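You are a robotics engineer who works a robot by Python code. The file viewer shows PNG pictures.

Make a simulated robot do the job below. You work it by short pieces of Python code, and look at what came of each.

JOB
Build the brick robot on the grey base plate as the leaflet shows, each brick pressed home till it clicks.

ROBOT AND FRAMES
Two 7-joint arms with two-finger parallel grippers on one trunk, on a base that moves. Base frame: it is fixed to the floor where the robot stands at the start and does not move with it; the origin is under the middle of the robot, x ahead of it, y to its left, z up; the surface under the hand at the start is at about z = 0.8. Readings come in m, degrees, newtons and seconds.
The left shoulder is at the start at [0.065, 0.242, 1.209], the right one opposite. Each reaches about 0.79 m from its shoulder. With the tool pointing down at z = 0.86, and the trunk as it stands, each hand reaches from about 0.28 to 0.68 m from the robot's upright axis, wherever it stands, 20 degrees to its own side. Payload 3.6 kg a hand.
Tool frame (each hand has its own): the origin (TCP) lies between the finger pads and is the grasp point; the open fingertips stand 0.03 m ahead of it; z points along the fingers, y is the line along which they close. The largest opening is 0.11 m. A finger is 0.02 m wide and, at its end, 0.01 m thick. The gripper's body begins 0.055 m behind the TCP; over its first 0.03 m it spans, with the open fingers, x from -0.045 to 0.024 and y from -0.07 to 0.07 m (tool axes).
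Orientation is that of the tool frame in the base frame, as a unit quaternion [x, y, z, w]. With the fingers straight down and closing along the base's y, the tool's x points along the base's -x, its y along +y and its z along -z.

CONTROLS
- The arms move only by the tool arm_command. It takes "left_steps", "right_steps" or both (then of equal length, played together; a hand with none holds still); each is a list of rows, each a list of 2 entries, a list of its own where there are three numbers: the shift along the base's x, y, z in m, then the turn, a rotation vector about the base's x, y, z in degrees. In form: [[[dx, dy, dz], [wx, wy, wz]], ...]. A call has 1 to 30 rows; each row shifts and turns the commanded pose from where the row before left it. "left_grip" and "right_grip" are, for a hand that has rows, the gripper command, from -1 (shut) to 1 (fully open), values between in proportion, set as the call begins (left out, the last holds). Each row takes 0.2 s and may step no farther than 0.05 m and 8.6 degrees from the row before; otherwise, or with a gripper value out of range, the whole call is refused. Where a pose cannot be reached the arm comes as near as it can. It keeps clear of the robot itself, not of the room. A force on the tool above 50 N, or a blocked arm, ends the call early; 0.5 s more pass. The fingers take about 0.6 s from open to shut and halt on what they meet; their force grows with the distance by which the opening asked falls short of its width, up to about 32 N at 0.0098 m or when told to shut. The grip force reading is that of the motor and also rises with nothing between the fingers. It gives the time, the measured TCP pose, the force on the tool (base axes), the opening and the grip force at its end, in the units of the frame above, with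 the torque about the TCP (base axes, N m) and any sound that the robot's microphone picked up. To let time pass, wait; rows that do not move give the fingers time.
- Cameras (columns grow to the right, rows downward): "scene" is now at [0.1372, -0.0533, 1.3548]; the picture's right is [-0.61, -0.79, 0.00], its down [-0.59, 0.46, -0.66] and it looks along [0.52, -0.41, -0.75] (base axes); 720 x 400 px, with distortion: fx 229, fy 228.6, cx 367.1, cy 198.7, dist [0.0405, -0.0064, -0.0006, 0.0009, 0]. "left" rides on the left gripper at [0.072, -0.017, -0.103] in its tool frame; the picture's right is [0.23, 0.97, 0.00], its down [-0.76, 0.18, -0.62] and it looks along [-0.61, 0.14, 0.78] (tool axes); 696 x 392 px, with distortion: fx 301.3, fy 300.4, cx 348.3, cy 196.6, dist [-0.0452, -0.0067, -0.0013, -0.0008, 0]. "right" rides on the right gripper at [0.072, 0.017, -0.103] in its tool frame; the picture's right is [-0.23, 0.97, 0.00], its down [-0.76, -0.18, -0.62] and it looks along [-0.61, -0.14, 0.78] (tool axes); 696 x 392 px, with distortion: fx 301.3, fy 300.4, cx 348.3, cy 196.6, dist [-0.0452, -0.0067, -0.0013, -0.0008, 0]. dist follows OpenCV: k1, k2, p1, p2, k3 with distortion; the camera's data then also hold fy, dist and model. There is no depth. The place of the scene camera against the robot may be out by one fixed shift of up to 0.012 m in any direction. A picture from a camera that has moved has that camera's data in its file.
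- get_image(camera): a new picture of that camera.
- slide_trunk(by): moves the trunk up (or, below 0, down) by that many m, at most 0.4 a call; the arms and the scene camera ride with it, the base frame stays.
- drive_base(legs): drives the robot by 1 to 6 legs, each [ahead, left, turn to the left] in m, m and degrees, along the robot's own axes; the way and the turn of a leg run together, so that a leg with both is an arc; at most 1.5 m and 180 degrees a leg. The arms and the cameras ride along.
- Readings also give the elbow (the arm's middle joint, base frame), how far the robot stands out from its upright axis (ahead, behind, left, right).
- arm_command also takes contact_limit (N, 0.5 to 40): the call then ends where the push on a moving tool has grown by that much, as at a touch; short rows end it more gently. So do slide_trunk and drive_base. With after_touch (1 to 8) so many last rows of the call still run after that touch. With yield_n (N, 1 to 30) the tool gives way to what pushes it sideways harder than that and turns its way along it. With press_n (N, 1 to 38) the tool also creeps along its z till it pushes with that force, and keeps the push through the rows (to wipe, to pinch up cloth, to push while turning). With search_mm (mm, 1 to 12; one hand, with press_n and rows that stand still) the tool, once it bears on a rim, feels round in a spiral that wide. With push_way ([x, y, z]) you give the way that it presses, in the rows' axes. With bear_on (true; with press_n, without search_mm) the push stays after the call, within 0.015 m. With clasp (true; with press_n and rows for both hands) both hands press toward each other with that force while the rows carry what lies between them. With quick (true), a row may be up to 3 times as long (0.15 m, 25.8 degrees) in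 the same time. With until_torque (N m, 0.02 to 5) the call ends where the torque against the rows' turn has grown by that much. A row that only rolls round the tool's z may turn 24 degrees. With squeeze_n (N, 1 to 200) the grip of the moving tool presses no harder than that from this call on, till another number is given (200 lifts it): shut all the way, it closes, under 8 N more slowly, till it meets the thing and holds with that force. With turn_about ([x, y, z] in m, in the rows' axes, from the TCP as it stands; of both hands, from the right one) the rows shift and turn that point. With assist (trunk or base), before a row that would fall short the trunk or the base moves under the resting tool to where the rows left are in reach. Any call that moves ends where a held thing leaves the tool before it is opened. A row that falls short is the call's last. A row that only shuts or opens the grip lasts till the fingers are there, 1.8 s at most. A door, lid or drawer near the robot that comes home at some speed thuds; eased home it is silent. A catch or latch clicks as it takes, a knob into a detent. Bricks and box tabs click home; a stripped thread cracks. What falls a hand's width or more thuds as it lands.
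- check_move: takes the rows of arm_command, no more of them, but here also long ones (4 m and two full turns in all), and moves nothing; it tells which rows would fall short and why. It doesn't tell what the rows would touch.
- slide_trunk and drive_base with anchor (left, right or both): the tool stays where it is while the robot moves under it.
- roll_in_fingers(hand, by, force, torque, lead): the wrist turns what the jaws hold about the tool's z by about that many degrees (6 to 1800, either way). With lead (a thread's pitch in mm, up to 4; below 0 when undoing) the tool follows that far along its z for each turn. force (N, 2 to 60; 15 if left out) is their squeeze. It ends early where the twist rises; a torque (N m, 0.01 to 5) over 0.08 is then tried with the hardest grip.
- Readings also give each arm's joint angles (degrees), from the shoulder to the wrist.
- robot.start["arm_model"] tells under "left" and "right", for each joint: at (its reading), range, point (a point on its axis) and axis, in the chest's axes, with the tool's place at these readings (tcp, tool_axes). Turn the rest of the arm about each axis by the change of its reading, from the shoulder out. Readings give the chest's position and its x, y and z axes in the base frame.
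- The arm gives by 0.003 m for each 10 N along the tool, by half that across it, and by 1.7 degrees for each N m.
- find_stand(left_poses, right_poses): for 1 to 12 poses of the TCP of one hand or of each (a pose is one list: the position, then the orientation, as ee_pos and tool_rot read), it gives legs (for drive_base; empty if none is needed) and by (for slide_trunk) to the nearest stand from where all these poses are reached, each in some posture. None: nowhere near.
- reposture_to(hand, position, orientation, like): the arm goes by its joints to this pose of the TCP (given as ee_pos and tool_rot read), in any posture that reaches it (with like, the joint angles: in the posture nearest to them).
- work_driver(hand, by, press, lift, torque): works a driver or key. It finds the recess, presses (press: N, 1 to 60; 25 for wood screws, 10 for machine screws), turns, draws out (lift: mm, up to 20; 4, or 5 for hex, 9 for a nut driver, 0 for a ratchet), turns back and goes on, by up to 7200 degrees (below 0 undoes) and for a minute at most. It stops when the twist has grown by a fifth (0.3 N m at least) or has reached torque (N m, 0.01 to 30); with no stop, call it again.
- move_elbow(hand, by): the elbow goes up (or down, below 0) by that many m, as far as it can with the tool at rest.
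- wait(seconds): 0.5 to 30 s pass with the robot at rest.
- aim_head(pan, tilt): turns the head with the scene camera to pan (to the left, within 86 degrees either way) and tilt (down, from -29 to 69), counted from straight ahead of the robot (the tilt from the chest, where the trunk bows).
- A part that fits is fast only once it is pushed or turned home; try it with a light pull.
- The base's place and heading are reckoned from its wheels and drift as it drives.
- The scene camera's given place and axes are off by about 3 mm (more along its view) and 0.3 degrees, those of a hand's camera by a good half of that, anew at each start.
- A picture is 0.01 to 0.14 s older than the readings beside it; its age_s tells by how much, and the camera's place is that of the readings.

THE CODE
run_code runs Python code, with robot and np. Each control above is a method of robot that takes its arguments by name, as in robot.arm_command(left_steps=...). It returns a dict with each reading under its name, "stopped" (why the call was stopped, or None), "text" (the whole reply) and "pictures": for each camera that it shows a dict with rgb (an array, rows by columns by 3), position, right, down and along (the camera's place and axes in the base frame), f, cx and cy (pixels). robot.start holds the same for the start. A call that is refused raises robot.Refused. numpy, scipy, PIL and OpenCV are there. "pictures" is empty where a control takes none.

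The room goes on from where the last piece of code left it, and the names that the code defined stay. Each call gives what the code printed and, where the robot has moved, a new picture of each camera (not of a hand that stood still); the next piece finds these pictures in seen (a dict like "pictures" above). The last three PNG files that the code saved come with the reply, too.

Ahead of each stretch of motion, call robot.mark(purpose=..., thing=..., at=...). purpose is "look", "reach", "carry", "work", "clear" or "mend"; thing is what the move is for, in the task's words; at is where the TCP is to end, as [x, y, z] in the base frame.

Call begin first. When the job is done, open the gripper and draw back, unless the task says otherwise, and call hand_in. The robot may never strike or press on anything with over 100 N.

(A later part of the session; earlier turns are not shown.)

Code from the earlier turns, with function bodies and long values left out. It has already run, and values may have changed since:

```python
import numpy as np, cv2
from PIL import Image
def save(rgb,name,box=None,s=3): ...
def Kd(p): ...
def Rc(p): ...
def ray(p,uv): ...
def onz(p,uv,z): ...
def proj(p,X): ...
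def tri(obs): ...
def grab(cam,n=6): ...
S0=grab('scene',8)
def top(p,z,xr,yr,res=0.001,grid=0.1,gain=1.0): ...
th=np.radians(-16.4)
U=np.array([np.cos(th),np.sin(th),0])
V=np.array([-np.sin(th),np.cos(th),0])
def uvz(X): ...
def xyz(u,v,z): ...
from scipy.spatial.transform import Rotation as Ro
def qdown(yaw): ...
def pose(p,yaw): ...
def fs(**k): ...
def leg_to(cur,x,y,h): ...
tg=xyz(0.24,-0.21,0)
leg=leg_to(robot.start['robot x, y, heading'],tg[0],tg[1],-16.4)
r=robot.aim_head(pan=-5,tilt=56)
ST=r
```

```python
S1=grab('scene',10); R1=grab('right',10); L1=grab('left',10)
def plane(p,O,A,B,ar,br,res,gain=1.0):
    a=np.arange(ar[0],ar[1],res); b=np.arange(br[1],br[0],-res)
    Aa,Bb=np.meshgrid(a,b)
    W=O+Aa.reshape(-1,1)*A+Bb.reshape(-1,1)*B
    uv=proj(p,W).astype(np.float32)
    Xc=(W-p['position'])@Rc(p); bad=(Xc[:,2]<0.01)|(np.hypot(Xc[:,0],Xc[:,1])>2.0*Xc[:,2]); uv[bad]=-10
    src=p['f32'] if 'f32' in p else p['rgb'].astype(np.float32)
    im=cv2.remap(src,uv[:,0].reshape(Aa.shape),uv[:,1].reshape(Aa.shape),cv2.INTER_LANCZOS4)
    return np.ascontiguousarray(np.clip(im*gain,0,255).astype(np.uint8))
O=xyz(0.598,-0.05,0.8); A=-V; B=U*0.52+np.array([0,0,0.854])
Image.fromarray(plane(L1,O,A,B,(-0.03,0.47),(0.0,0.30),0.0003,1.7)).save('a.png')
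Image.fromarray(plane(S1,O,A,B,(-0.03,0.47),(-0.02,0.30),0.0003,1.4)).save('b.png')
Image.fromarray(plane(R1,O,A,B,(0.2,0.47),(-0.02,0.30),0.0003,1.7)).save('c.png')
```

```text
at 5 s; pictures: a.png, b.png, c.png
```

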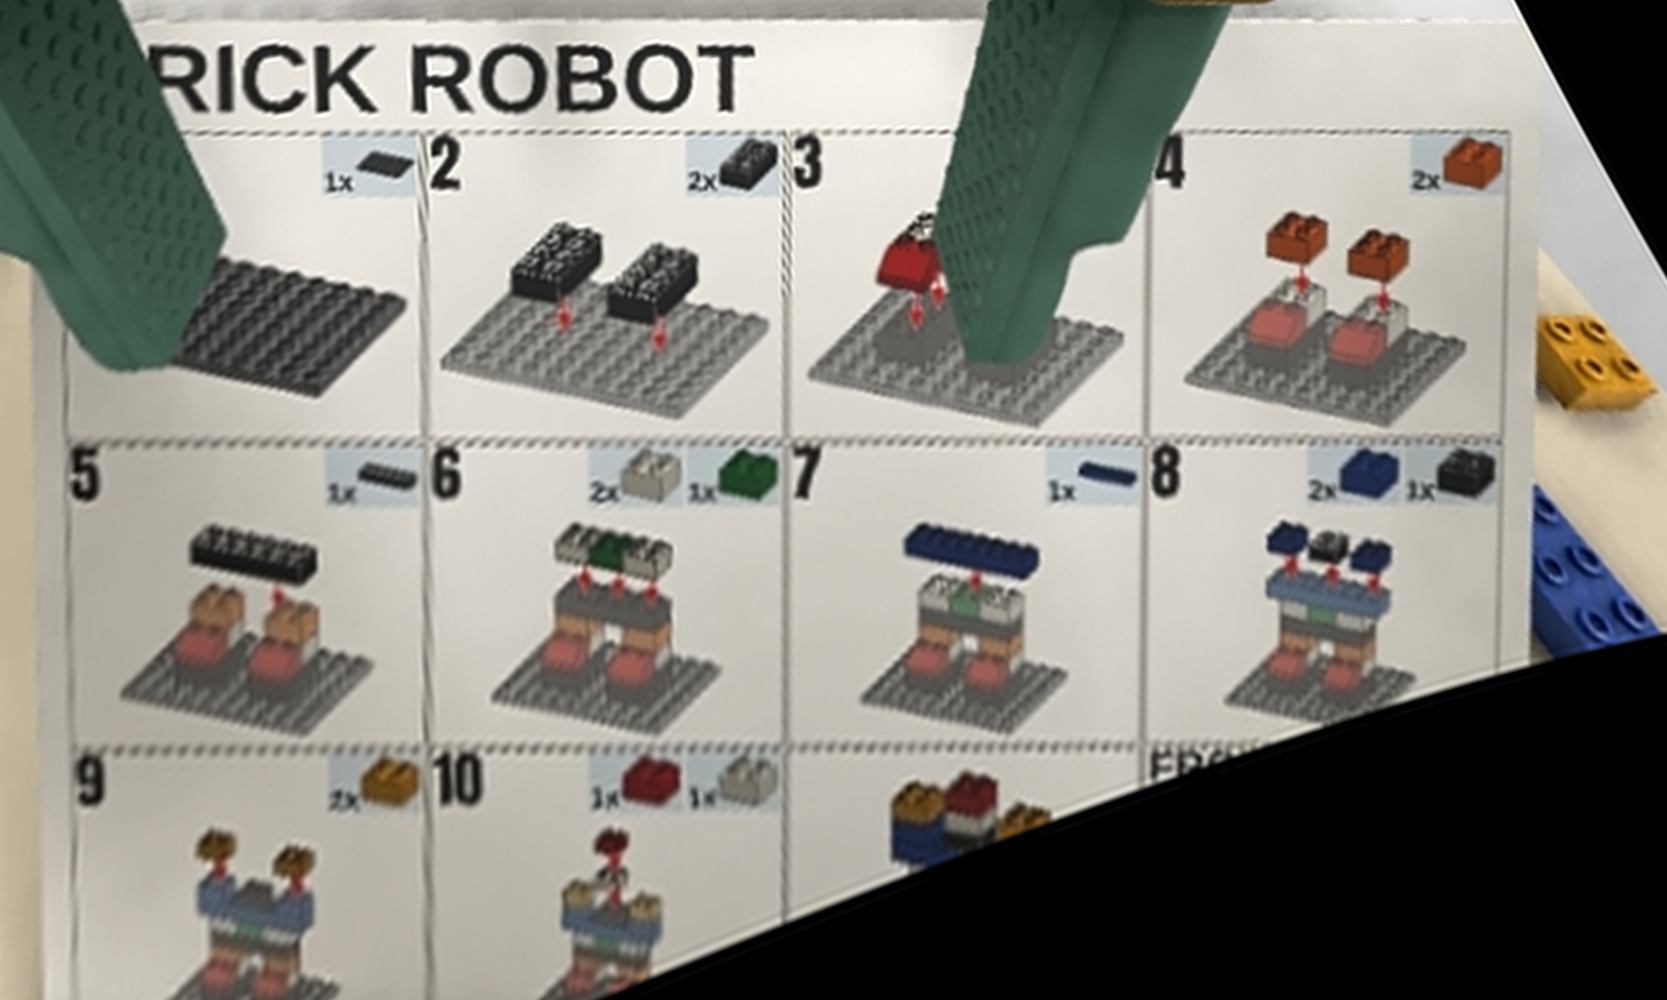

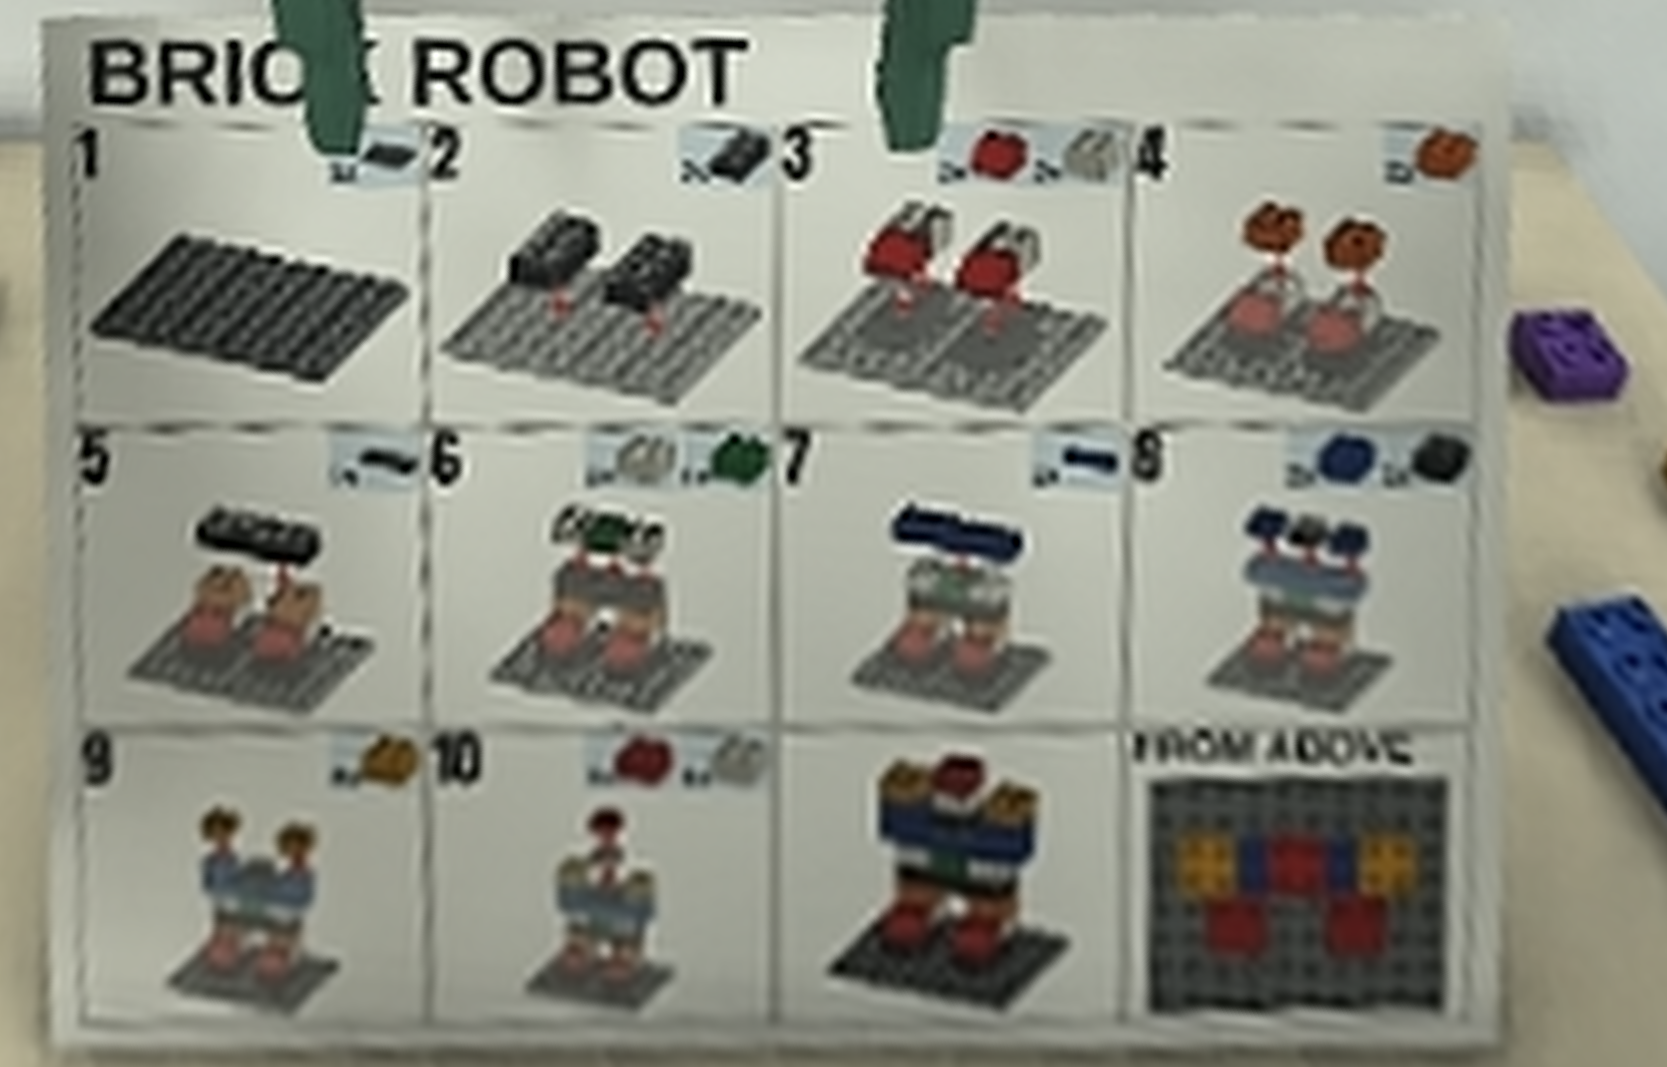

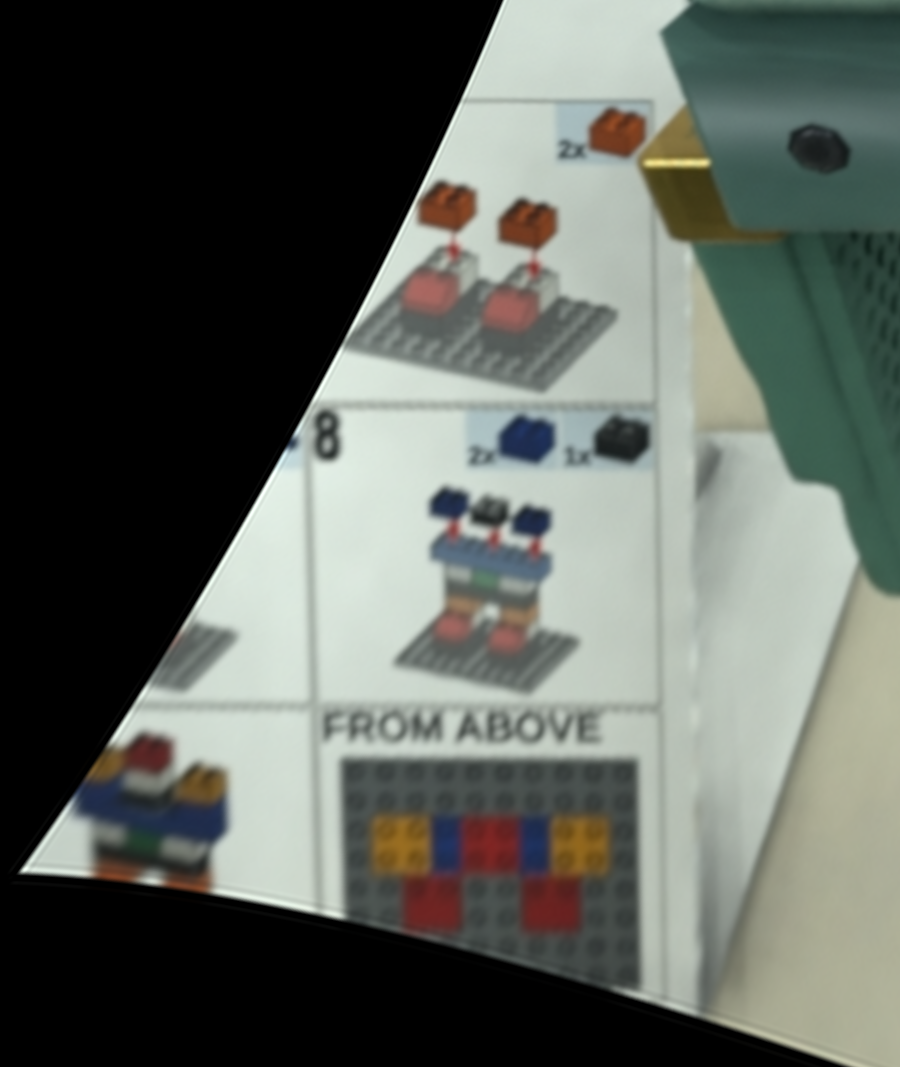

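```python
def topuv(p,z,ur,vr,res=0.001,gain=1.3,grid=0.1):
    im=plane(p,np.array([0,0,z]),-V,U,(-vr[1],-vr[0]),ur,res,gain)
    for u in np.arange(np.ceil(ur[0]/grid),ur[1]/grid)*grid:
        r_=int(round((ur[1]-u)/res)); cv2.line(im,(0,r_),(12,r_),(255,0,255),1); cv2.putText(im,'%.2f'%u,(14,r_+4),0,0.4,(255,0,255),1)
    for v in np.arange(np.ceil(vr[0]/grid),vr[1]/grid)*grid:
        c=int(round((vr[1]-v)/res)); cv2.line(im,(c,0),(c,12),(255,0,255),1); cv2.putText(im,'%.2f'%v,(c-15,24),0,0.4,(255,0,255),1)
    return im
Image.fromarray(topuv(S1,0.819,(0.35,1.0),(-0.75,0.5),0.00075)).save('a.png')
Image.fromarray(topuv(R1,0.819,(0.55,1.0),(-0.75,-0.3),0.0005)).save('b.png')
Image.fromarray(topuv(L1,0.819,(0.45,1.0),(-0.15,0.45),0.0005,1.6)).save('c.png')
for p in (S1,R1,L1): print(uvz(p['position']))
print(uvz(onz(S1,[(14,383),(598,323),(153,153),(291,256),(465,241)],0.8)))
```

```text
[ 0.3745 -0.2035  1.3439]
[ 0.5328 -0.6081  1.1695]
[ 0.5668 -0.2245  1.2471]
[[ 0.3929  0.429   0.8   ]
 [ 0.3964 -0.6759  0.8   ]
 [ 0.9696  0.4361  0.8   ]
 [ 0.5858 -0.0344  0.8   ]
 [ 0.5903 -0.4687  0.8   ]]
at 5 s; pictures: a.png, b.png, c.png
```

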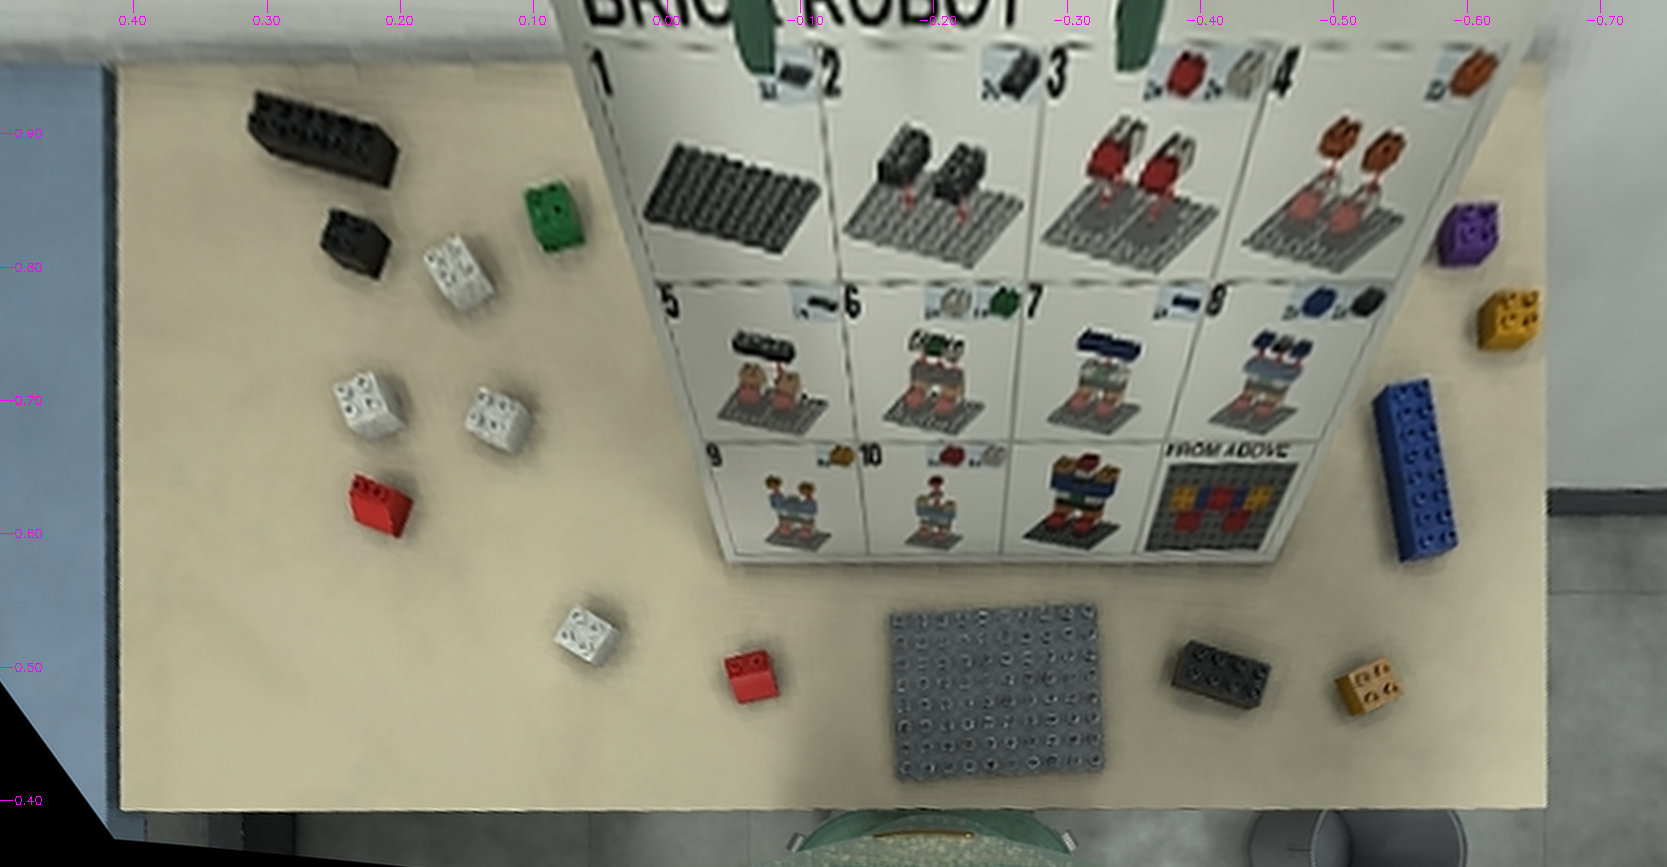

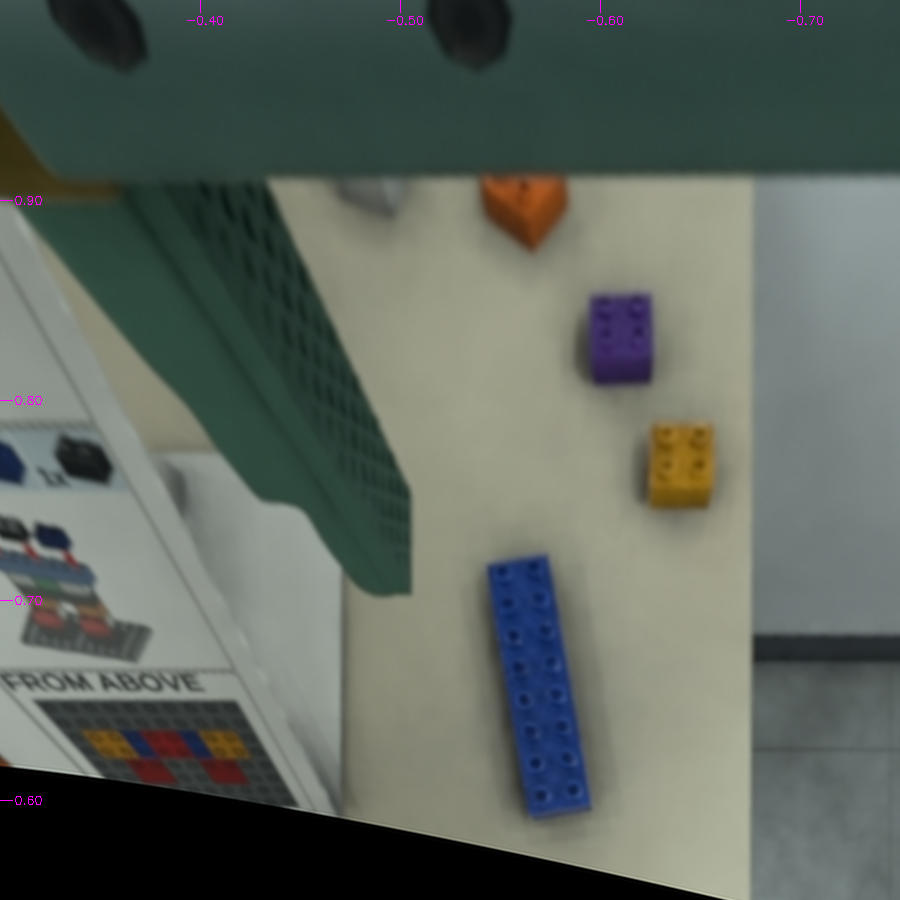

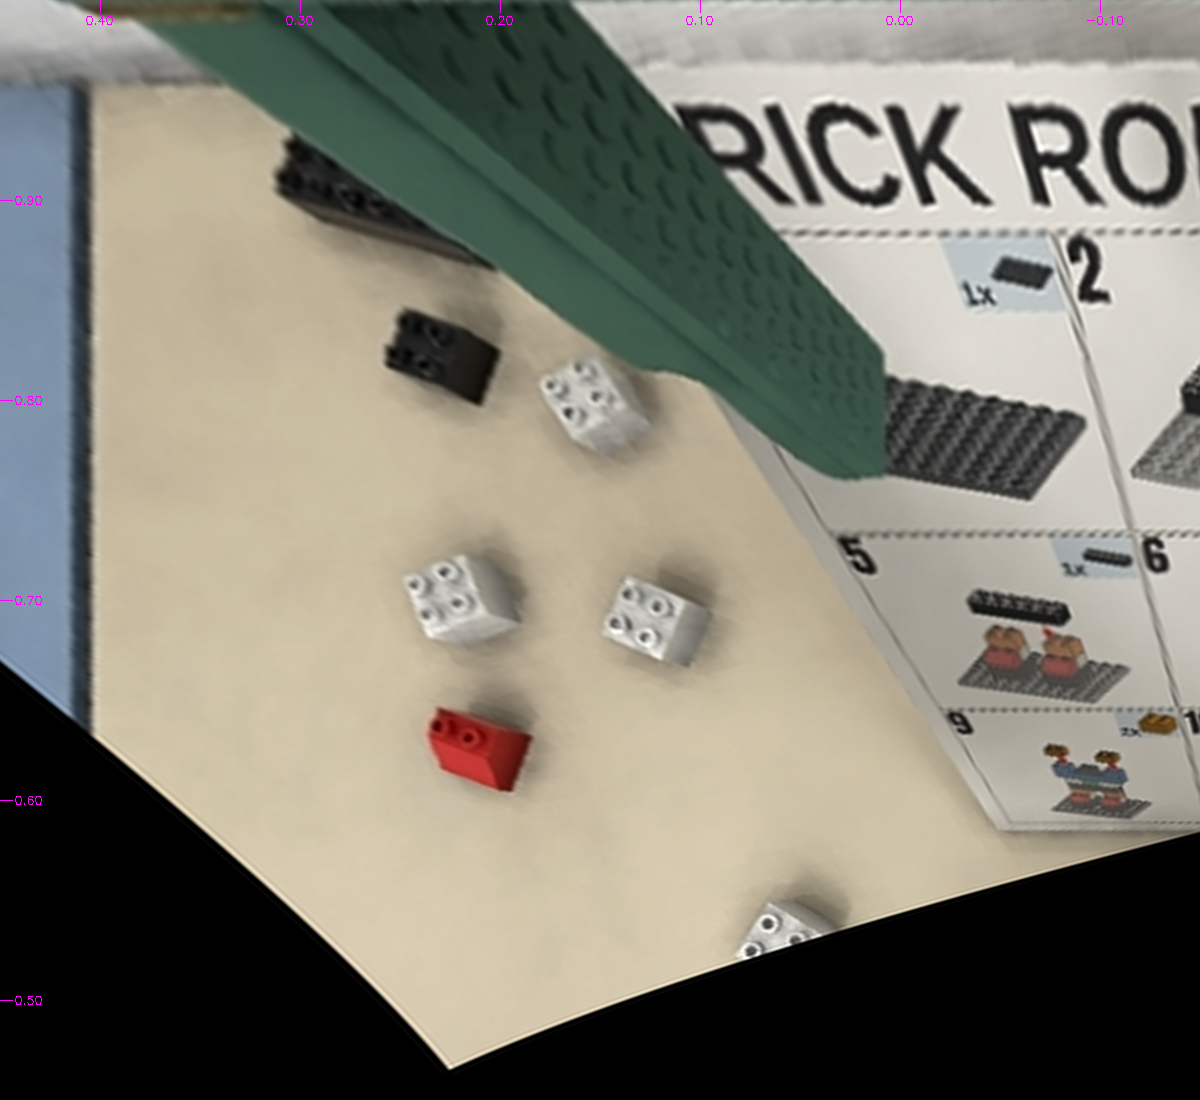

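```python
import time
print('wall',uvz(onz(R1,[(95,165),(200,140),(318,115)],0.0)), uvz(onz(S1,[(540,224),(640,220)],0.0)))
# leaflet top corners
print(uvz(tri([(S1,(264,128)),(S0,(280+92/6,80+173/6))])[0]))
print(tri([(S1,(481,116)),(L1,(2,163))]))
AM=robot.start['arm_model']
def fk(hand,q,chest_p,chest_ax):
    m=AM[hand]; T=np.eye(4); pts=[]
    for i in range(7):
        p=np.array(m['point'][i]); a=np.array(m['axis'][i]); a=a/np.linalg.norm(a)
        pts.append((T@np.r_[p,1])[:3])
        Rm=Ro.from_rotvec(a*np.radians(q[i]-m['at'][i])).as_matrix()
        Ti=np.eye(4); Ti[:3,:3]=Rm; Ti[:3,3]=p-Rm@p; T=T@Ti
    pts.append((T@np.r_[m['tcp'],1])[:3])
    C=np.array(chest_ax).T
    return np.array(pts)@C.T+chest_p, C@T[:3,:3]@np.array(m['tool_axes']).T
for h in ('left','right'):
    pts,Rt=fk(h,ST[h+'_joint angles'],np.array(ST['chest position']),ST['chest axes'])
    print(h,uvz(pts),pts[-1]-ST[h+'_ee_pos'])
save(np.clip(S1['f32']*1.2,0,255).astype(np.uint8),'a.png',(220,0,520,200),5)
```

```text
wall [[ 0.9933 -1.9422  0.    ]
 [ 0.9921 -1.3736  0.    ]
 [ 0.9972 -0.8391  0.    ]] [[ 0.988  -1.3706  0.    ]
 [ 0.9693 -1.9977  0.    ]]
[ 0.723  -0.0472  1.0721]
(array([ 0.5748, -0.6367,  1.0692]), [array([ 0.8, -1.3]), array([ 2.7, -2.5])])
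left [[ 0.2913 -0.0229  1.2092]
 [ 0.2907  0.0452  1.2092]
 [ 0.3768  0.0633  1.2412]
 [ 0.5831  0.077   1.3174]
 [ 0.6194 -0.0118  1.3294]
 [ 0.6388 -0.2067  1.3335]
 [ 0.6389 -0.2066  1.2785]
 [ 0.6388 -0.2065  1.1435]] [ 0.0001  0.001  -0.0005]
right [[ 0.2941 -0.3701  1.2091]
 [ 0.2947 -0.4382  1.2092]
 [ 0.3025 -0.5313  1.2035]
 [ 0.3491 -0.7466  1.1964]
 [ 0.441  -0.7242  1.2166]
 [ 0.604  -0.6236  1.2572]
 [ 0.604  -0.6236  1.2022]
 [ 0.604  -0.6239  1.0672]] [-0.0007  0.0024  0.0009]
at 5 s; pictures: a.png
```

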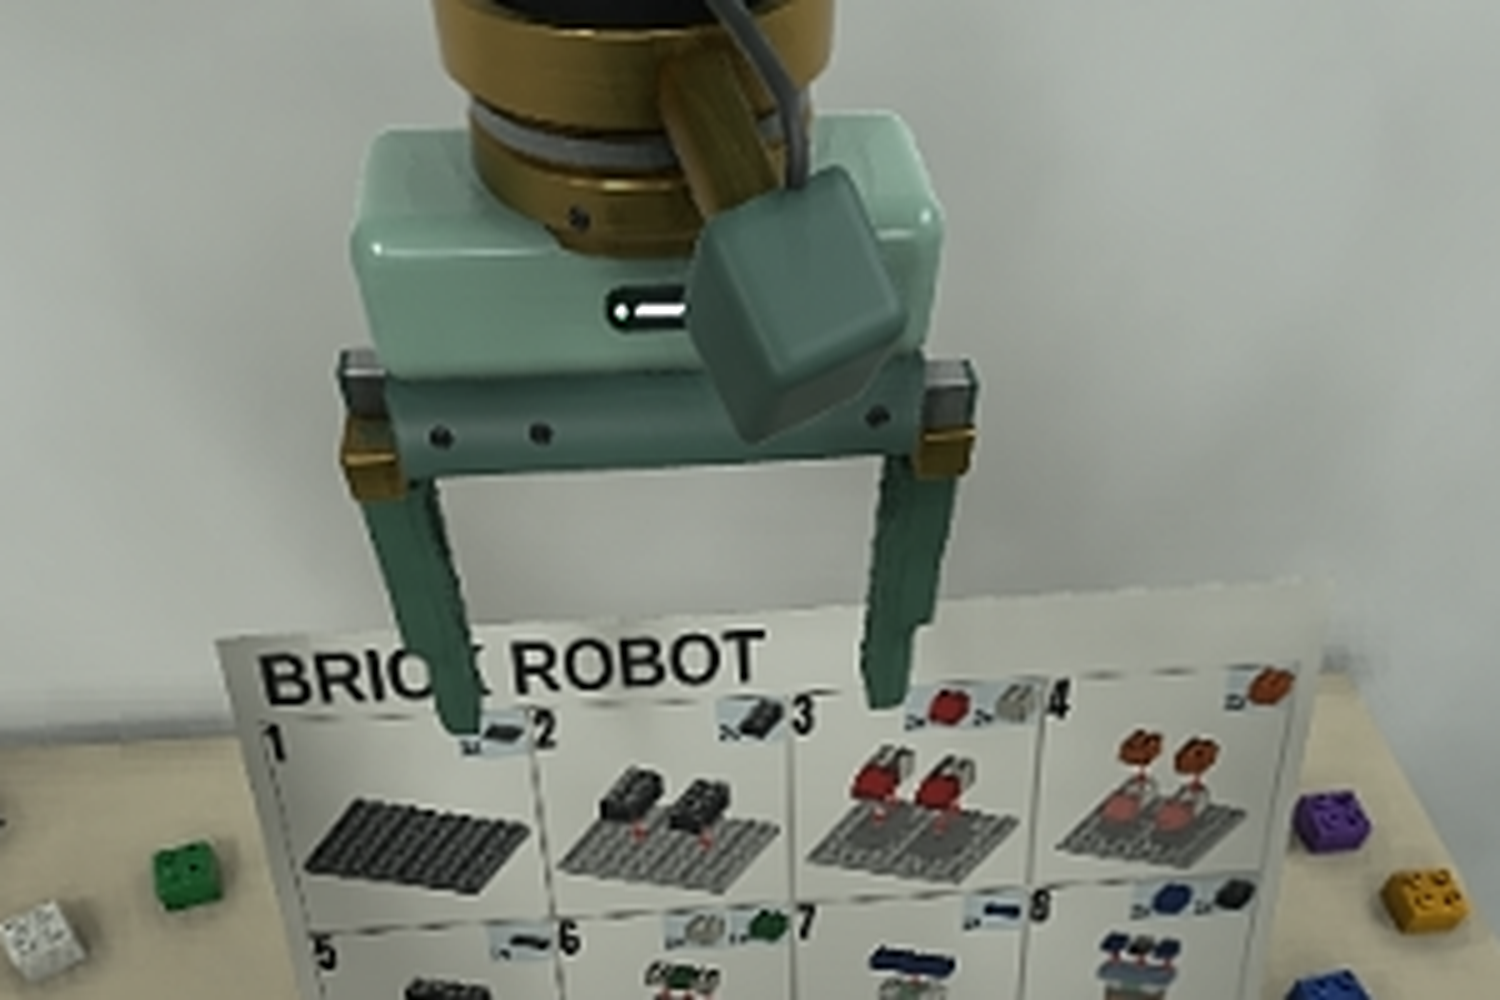

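```python
TH=np.degrees(th)
def Rpsi(psi): return Ro.from_euler('z',psi+TH,degrees=True)*Ro.from_quat([0,1,0,0])
def cur(h): return np.array(ST[h+'_ee_pos'],float), Ro.from_quat(ST[h+'_tool_rot'])
def psi_of(R):
    x=R.as_matrix()[:,0]; return (np.degrees(np.arctan2(-x[1],-x[0]))-TH+180)%360-180
def rounded(pts,rad):
    pts=[np.array(p,float) for p in pts]; out=[pts[0]]
    for i in range(1,len(pts)-1):
        a,b,c=pts[i-1],pts[i],pts[i+1]; la=np.linalg.norm(b-a); lc=np.linalg.norm(c-b)
        if la<1e-6 or lc<1e-6: continue
        ra=min(rad,la*(0.75 if i==1 else 0.5)); rc=min(rad,lc*(0.75 if i==len(pts)-2 else 0.5))
        p0=b+(a-b)/la*ra; p2=b+(c-b)/lc*rc
        for t in np.linspace(0,1,15): out.append((1-t)**2*p0+2*t*(1-t)*b+t*t*p2)
    out.append(pts[-1]); out=np.array(out)
    s=np.r_[0,np.cumsum(np.linalg.norm(np.diff(out,axis=0),axis=1))]
    return out,s
def ease(N):
    w=np.minimum(1,np.minimum(np.arange(N)+0.7,N-np.arange(N)-0.45)/2.2); return np.r_[0,np.cumsum(w)]/w.sum()
def make(h,way,R1,N,rad=0.08,win=(0.0,1.0),start=None,rv=None):
    p0,R0=start if start is not None else cur(h)
    out,s=rounded([p0]+list(way),rad); f=ease(N)
    Pp=np.stack([np.interp(f*s[-1],s,out[:,k]) for k in range(3)],1)
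    rv=(R1*R0.inv()).as_rotvec(degrees=True) if rv is None else np.array(rv,float)
    g=np.clip((f-win[0])/(win[1]-win[0]),0,1); g=0.6*g+0.4*g*g*(3-2*g)
    rows=[[[float(x) for x in Pp[i+1]-Pp[i]],[float(x) for x in rv*(g[i+1]-g[i])]] for i in range(N)]
    return rows,Pp
def okrows(rows,vmax,wmax): return max(np.linalg.norm(r[0]) for r in rows)<=vmax and max(np.linalg.norm(r[1]) for r in rows)<=wmax
def plan(spec,vmax=0.042,wmax=8.3,nmin=2):
    for N in range(nmin,70):
        out={h:make(h,N=N,**k)[0] for h,k in spec.items()}
        if all(okrows(r,vmax,wmax) for r in out.values()): return out
    raise Exception('too long')
def gcmd(w): return float(2*w/0.11-1)
def brief(r,hs=('left','right')):
    print('t',r['time_s'],'stopped',r['stopped'],'chest',uvz(r['chest position']),'trunk',r['trunk travel left (down, up)'])
    for h in hs:
        R=Ro.from_quat(r[h+'_tool_rot']); z=R.as_matrix()[:,2]
        print(' ',h,uvz(r[h+'_ee_pos']),'psi %.2f'%psi_of(R),'lean',np.round(np.degrees([z@U,z@V]),2),'gap',r[h+'_finger_gap'],'gf',r[h+'_finger_force'],'F',np.round(uvz(r[h+'_contact_force']),1),'T',np.round(uvz(r[h+'_wrist_torque']),2),'\n    q',r[h+'_joint angles'],'elb',uvz(r[h+'_elbow']))
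    known=set(robot.start.keys())
    for k in r:
        if k not in known: print('  *',k,':',r[k])
def run(rows,show=True,**kw):
    global ST
    n=len(next(iter(rows.values())))
    parts=[(0,n)] if n<=30 else [(0,n//2),(n//2,n)]
    for a,b in parts:
        r=robot.arm_command(**{h+'_steps':v[a:b] for h,v in rows.items()},**kw); ST=r
        if r['stopped']: break
    if show: brief(r,list(rows))
    return r
def check(rows):
    n=len(next(iter(rows.values())))
    if n>30:
        rows={h:[[list(np.sum([x[0] for x in v[i:i+2]],0)),list(np.sum([x[1] for x in v[i:i+2]],0))] for i in range(0,n,2)] for h,v in rows.items()}
        rows={h:[[[float(y) for y in x[0]],[float(y) for y in x[1]]] for x in v] for h,v in rows.items()}
    t=robot.check_move(**{h+'_steps':v for h,v in rows.items()})['text']; print(n,'rows:',t); return 'every row is in reach' in t
def mark(purpose,thing,at): robot.mark(purpose=purpose,thing=thing,at=[float(x) for x in at])
rows=plan({'right':dict(way=[xyz(0.495,-0.43,0.98),xyz(0.493,-0.417,0.885)],R1=Rpsi(73),win=(0,0.9)),
           'left':dict(way=[xyz(0.78,-0.19,1.16)],R1=Rpsi(0))})
if check(rows):
    mark('reach','black 2x4 brick',xyz(0.493,-0.417,0.885))
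    r=run(rows,right_grip=gcmd(0.052))
```

```text
14 rows: right hand would fall short: row 8, 9, 10 (row 8: joint 4 at its end (1 is at the shoulder); short by 0.027 m and 8.0 degrees; the last pose is in reach with the trunk moved by 0.05 m; with assist the robot looks for a place from which the rows are in reach)
at 5 s; pictures: scene
```

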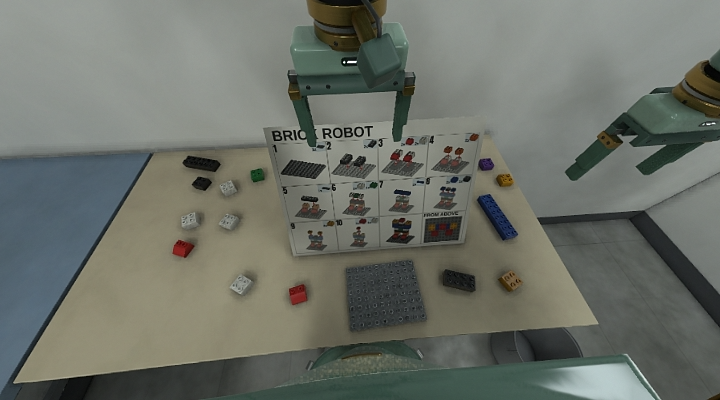

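```python
for q4 in (2,10,20,30,60,90,120,135,144):
    q=list(ST['right_joint angles']); q[3]=q4
    pts,_=fk('right',q,np.array(ST['chest position']),ST['chest axes']); print(q4,round(np.linalg.norm(pts[5]-pts[1]),4),end='; ')
print()
for way in ([xyz(0.51,-0.45,0.935),xyz(0.493,-0.417,0.88)],[xyz(0.525,-0.47,0.925),xyz(0.50,-0.425,0.89),xyz(0.493,-0.417,0.878)]):
    rows=plan({'right':dict(way=way,R1=Rpsi(73),win=(0,0.9)),
           'left':dict(way=[xyz(0.78,-0.19,1.16)],R1=Rpsi(0))})
    check(rows)
```

```text
2 0.6009; 10 0.6028; 20 0.601; 30 0.5947; 60 0.5489; 90 0.4658; 120 0.3511; 135 0.2843; 144 0.2419; 
14 rows: right hand would fall short: row 10, 11 (row 10: joint 4 at its end (1 is at the shoulder); short by 0.026 m and 7.0 degrees; another posture of the arm reaches the last pose; with assist the robot looks for a place from which the rows are in reach)
14 rows: every row is in reach
at 5 s; pictures: scene
```

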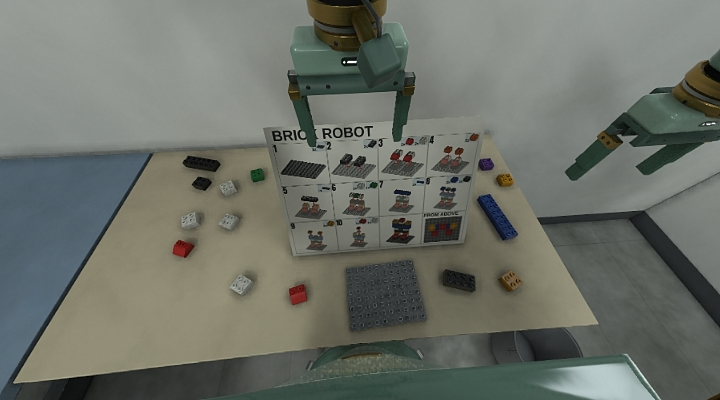

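```python
rows=plan({'left':dict(way=[xyz(0.78,-0.19,1.16)],R1=Rpsi(0))})
if check(rows):
    mark('look','bricks behind the leaflet',xyz(0.78,-0.19,1.16))
    r=run(rows)
    L2=grab('left',8)
    Image.fromarray(topuv(L2,0.819,(0.7,1.02),(-0.7,0.4),0.0007,1.6,0.05)).save('a.png')
```

```text
6 rows: every row is in reach
t 7.0 stopped None chest [ 0.2734 -0.197   1.2114] trunk [-0.325, 0.438]
  left [ 0.7797 -0.1904  1.1608] psi 0.08 lean [-0.15  0.21] gap 0.1097 gf 0.1 F [0.1 0.9 0.3] T [-0.03  0.    0.01] 
    q [113.7, 0.9, -90.6, 54.5, 146.5, -123.2, 96.9] elb [0.5893 0.0241 1.2991]
  * left joints allow a turn about the tool's z of : [300.0, -90.0]
at 7 s; pictures: scene, left, a.png
```

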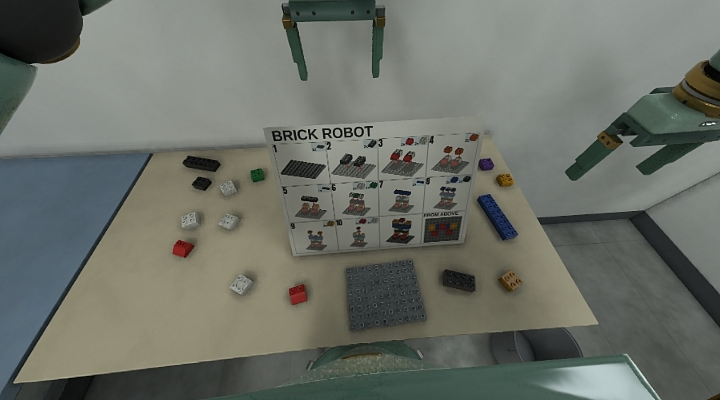

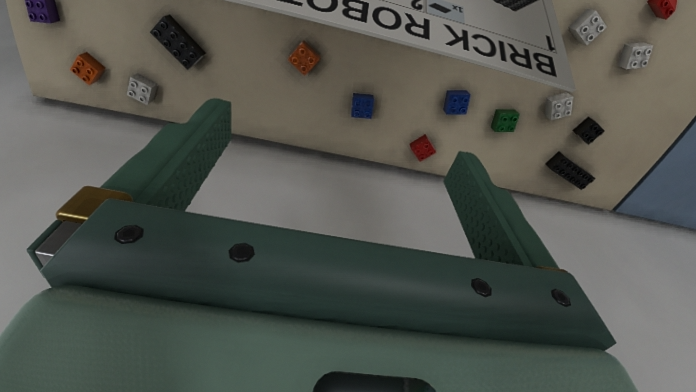

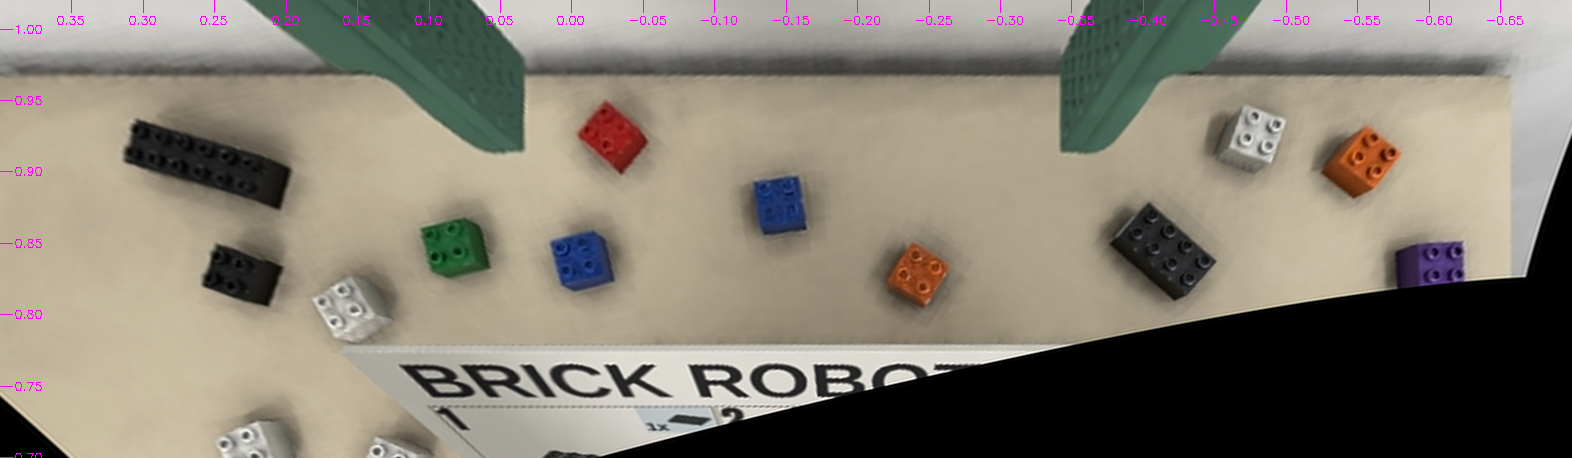

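```python
def fkj(hand,q,cp,C):
    m=AM[hand]; Rm=np.eye(3); t=np.zeros(3); pts=[]; axs=[]
    for i in range(7):
        p=np.array(m['point'][i]); a=np.array(m['axis'][i]); a=a/np.linalg.norm(a)
        pts.append(Rm@p+t); axs.append(Rm@a)
        Ri=cv2.Rodrigues(a*np.radians(q[i]-m['at'][i]))[0]
        t=Rm@(p-Ri@p)+t; Rm=Rm@Ri
    pts.append(Rm@np.array(m['tcp'])+t)
    pts=np.array(pts)@C.T+cp; axs=np.array(axs)@C.T
    Rt=C@Rm@np.array(m['tool_axes']).T
    J=np.r_[np.cross(axs,pts[-1]-pts[:7]).T,axs.T]
    return pts,Rt,J
def ik_step(hand,q,cp,C,p,R,it=20,lim=True):
    q=np.array(q,float); rg=np.array(AM[hand]['range'])
    for _ in range(it):
        pts,Rt,J=fkj(hand,q,cp,C)
        e=np.r_[p-pts[-1],Ro.from_matrix(R@Rt.T).as_rotvec()]
        if np.linalg.norm(e)<1e-5: break
        free=np.ones(7,bool)
        for _ in range(3):
            Jf=J*free; dq=np.degrees(Jf.T@np.linalg.solve(Jf@Jf.T+1e-5*np.eye(6),e))
            dq*=min(1,10/max(1e-9,np.abs(dq).max()))
            hit=((q+dq<rg[:,0]+1)|(q+dq>rg[:,1]-1))&free
            if not hit.any() or not lim: break
            free&=~hit
        q=q+dq
    return q,np.linalg.norm(e[:3]),pts
def chest(r): 
    C=np.array(r['chest axes']).T; u_,_,vt=np.linalg.svd(C); return np.array(r['chest position']),u_@vt
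cp,C=chest(ST)
q=[117.6,10.7,-90.7,95.4,146.4,-111.3,121.0]; p0=np.array([0.5544,-0.3794,1.144]); p1=np.array(ST['left_ee_pos'])
for f in np.linspace(0,1,13)[1:]:
    q,e,pts=ik_step('left',q,cp,C,p0+(p1-p0)*f,Rpsi(0).as_matrix())
print(q,uvz(pts[3]),e)
print(ST['left_joint angles'],uvz(ST['left_elbow']))
```

```text
[ 113.0901    0.6725  -89.25     54.1491  145.892  -124.3342   97.6415] [0.5913 0.0222 1.2948] 2.507449094217633e-06
[113.7, 0.9, -90.6, 54.5, 146.5, -123.2, 96.9] [0.5893 0.0241 1.2991]
at 7 s; pictures: none, as the robot has not moved
```

```python
def edge_pts(p,a,b,n=25,w=6,ch=None):
    im=p['f32'] if 'f32' in p else p['rgb'].astype(np.float32)
    a=np.array(a,float);b=np.array(b,float); d=(b-a)/np.linalg.norm(b-a); nn=np.array([-d[1],d[0]]); out=[]
    s=np.arange(-w,w+.01,0.25)
    for t in np.linspace(0,1,n):
        c=a+(b-a)*t; acc=0
        for k in (-2,-1,0,1,2):
            X=(c+k*d+s[:,None]*nn).astype(np.float32)
            acc=acc+cv2.remap(im,X[None,:,0],X[None,:,1],cv2.INTER_LINEAR)[0]
        g=np.linalg.norm(acc[4:]-acc[:-4],axis=1); i=np.argmax(g); lo,hi=max(0,i-4),min(len(g),i+5)
        out.append(c+nn*np.average(s[2:-2][lo:hi],weights=g[lo:hi]**3))
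    return np.array(out)
def bearing(p,pts):
    v=uvz(ray(p,pts)); a=np.degrees(np.arctan2(v[:,1],v[:,0])); return uvz(p['position'])[:2],np.median(a),a.std()
B_=[bearing(L2,edge_pts(L2,(622,213),(690,228))),bearing(L1,edge_pts(L1,(590,263),(690,278))),bearing(S1,edge_pts(S1,(10,159),(140,154))),bearing(S0,edge_pts(S0,(5,204),(68,192)))]
A_=[];b_=[]
for c,a,s in B_:
    print(c,a,s); n=np.array([-np.sin(np.radians(a)),np.cos(np.radians(a))]);A_.append(n);b_.append(n@c)
X=np.linalg.lstsq(np.array(A_),np.array(b_),rcond=None)[0]; print('left corner',X,np.array(A_)@X-b_)
X=np.linalg.lstsq(np.array(A_)[:3],np.array(b_)[:3],rcond=None)[0]; print('left corner',X,np.array(A_)@X-b_)
print('skirt floor R1',uvz(onz(R1,edge_pts(R1,(110,161),(310,116),8,4),0.0))[:,:2].T)
print('skirt floor S1',uvz(onz(S1,edge_pts(S1,(548,224),(630,220),8,3),0.0))[:,:2].T)
print('table back L2',uvz(onz(L2,edge_pts(L2,(250,137),(440,174),8,4),0.8))[:,:2].T)
save(np.clip(S0['f32']*1.3,0,255).astype(np.uint8),'a.png',(400,50,520,160),9)
save(np.clip(S1['f32']*1.3,0,255).astype(np.uint8),'b.png',(550,30,720,200),6)
```

```text
[ 0.7091 -0.2067] 70.43855199971796 1.6287312067620376
[ 0.5668 -0.2245] 64.32932627081793 2.859846013170108
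[ 0.3745 -0.2035] 54.861900020176485 3.5386465060976593
[ 0.1467 -0.0124] 42.44815804194779 1.685889200481819
left corner [1.0808 0.8304] [-0.003  -0.0063  0.0175 -0.0086]
left corner [1.0465 0.7563] [ 0.0045 -0.0074  0.0029 -0.0401]
skirt floor R1 [[ 0.9841  0.9832  0.9852  0.9853  0.9859  0.9871  0.9878  0.9885]
 [-1.8477 -1.6873 -1.5371 -1.3932 -1.2556 -1.1235 -0.9957 -0.8718]]
skirt floor S1 [[ 0.9855  0.9861  0.9849  0.9851  0.9858  0.9869  0.988   0.9608]
 [-1.4208 -1.4963 -1.5708 -1.6459 -1.7213 -1.7968 -1.8725 -1.9286]]
table back L2 [[ 0.9782  0.9785  0.9786  0.9783  0.9784  0.9784  0.9785  0.9785]
 [-0.3152 -0.269  -0.222  -0.1739 -0.1246 -0.0739 -0.0217  0.0322]]
at 7 s; pictures: a.png, b.png
```

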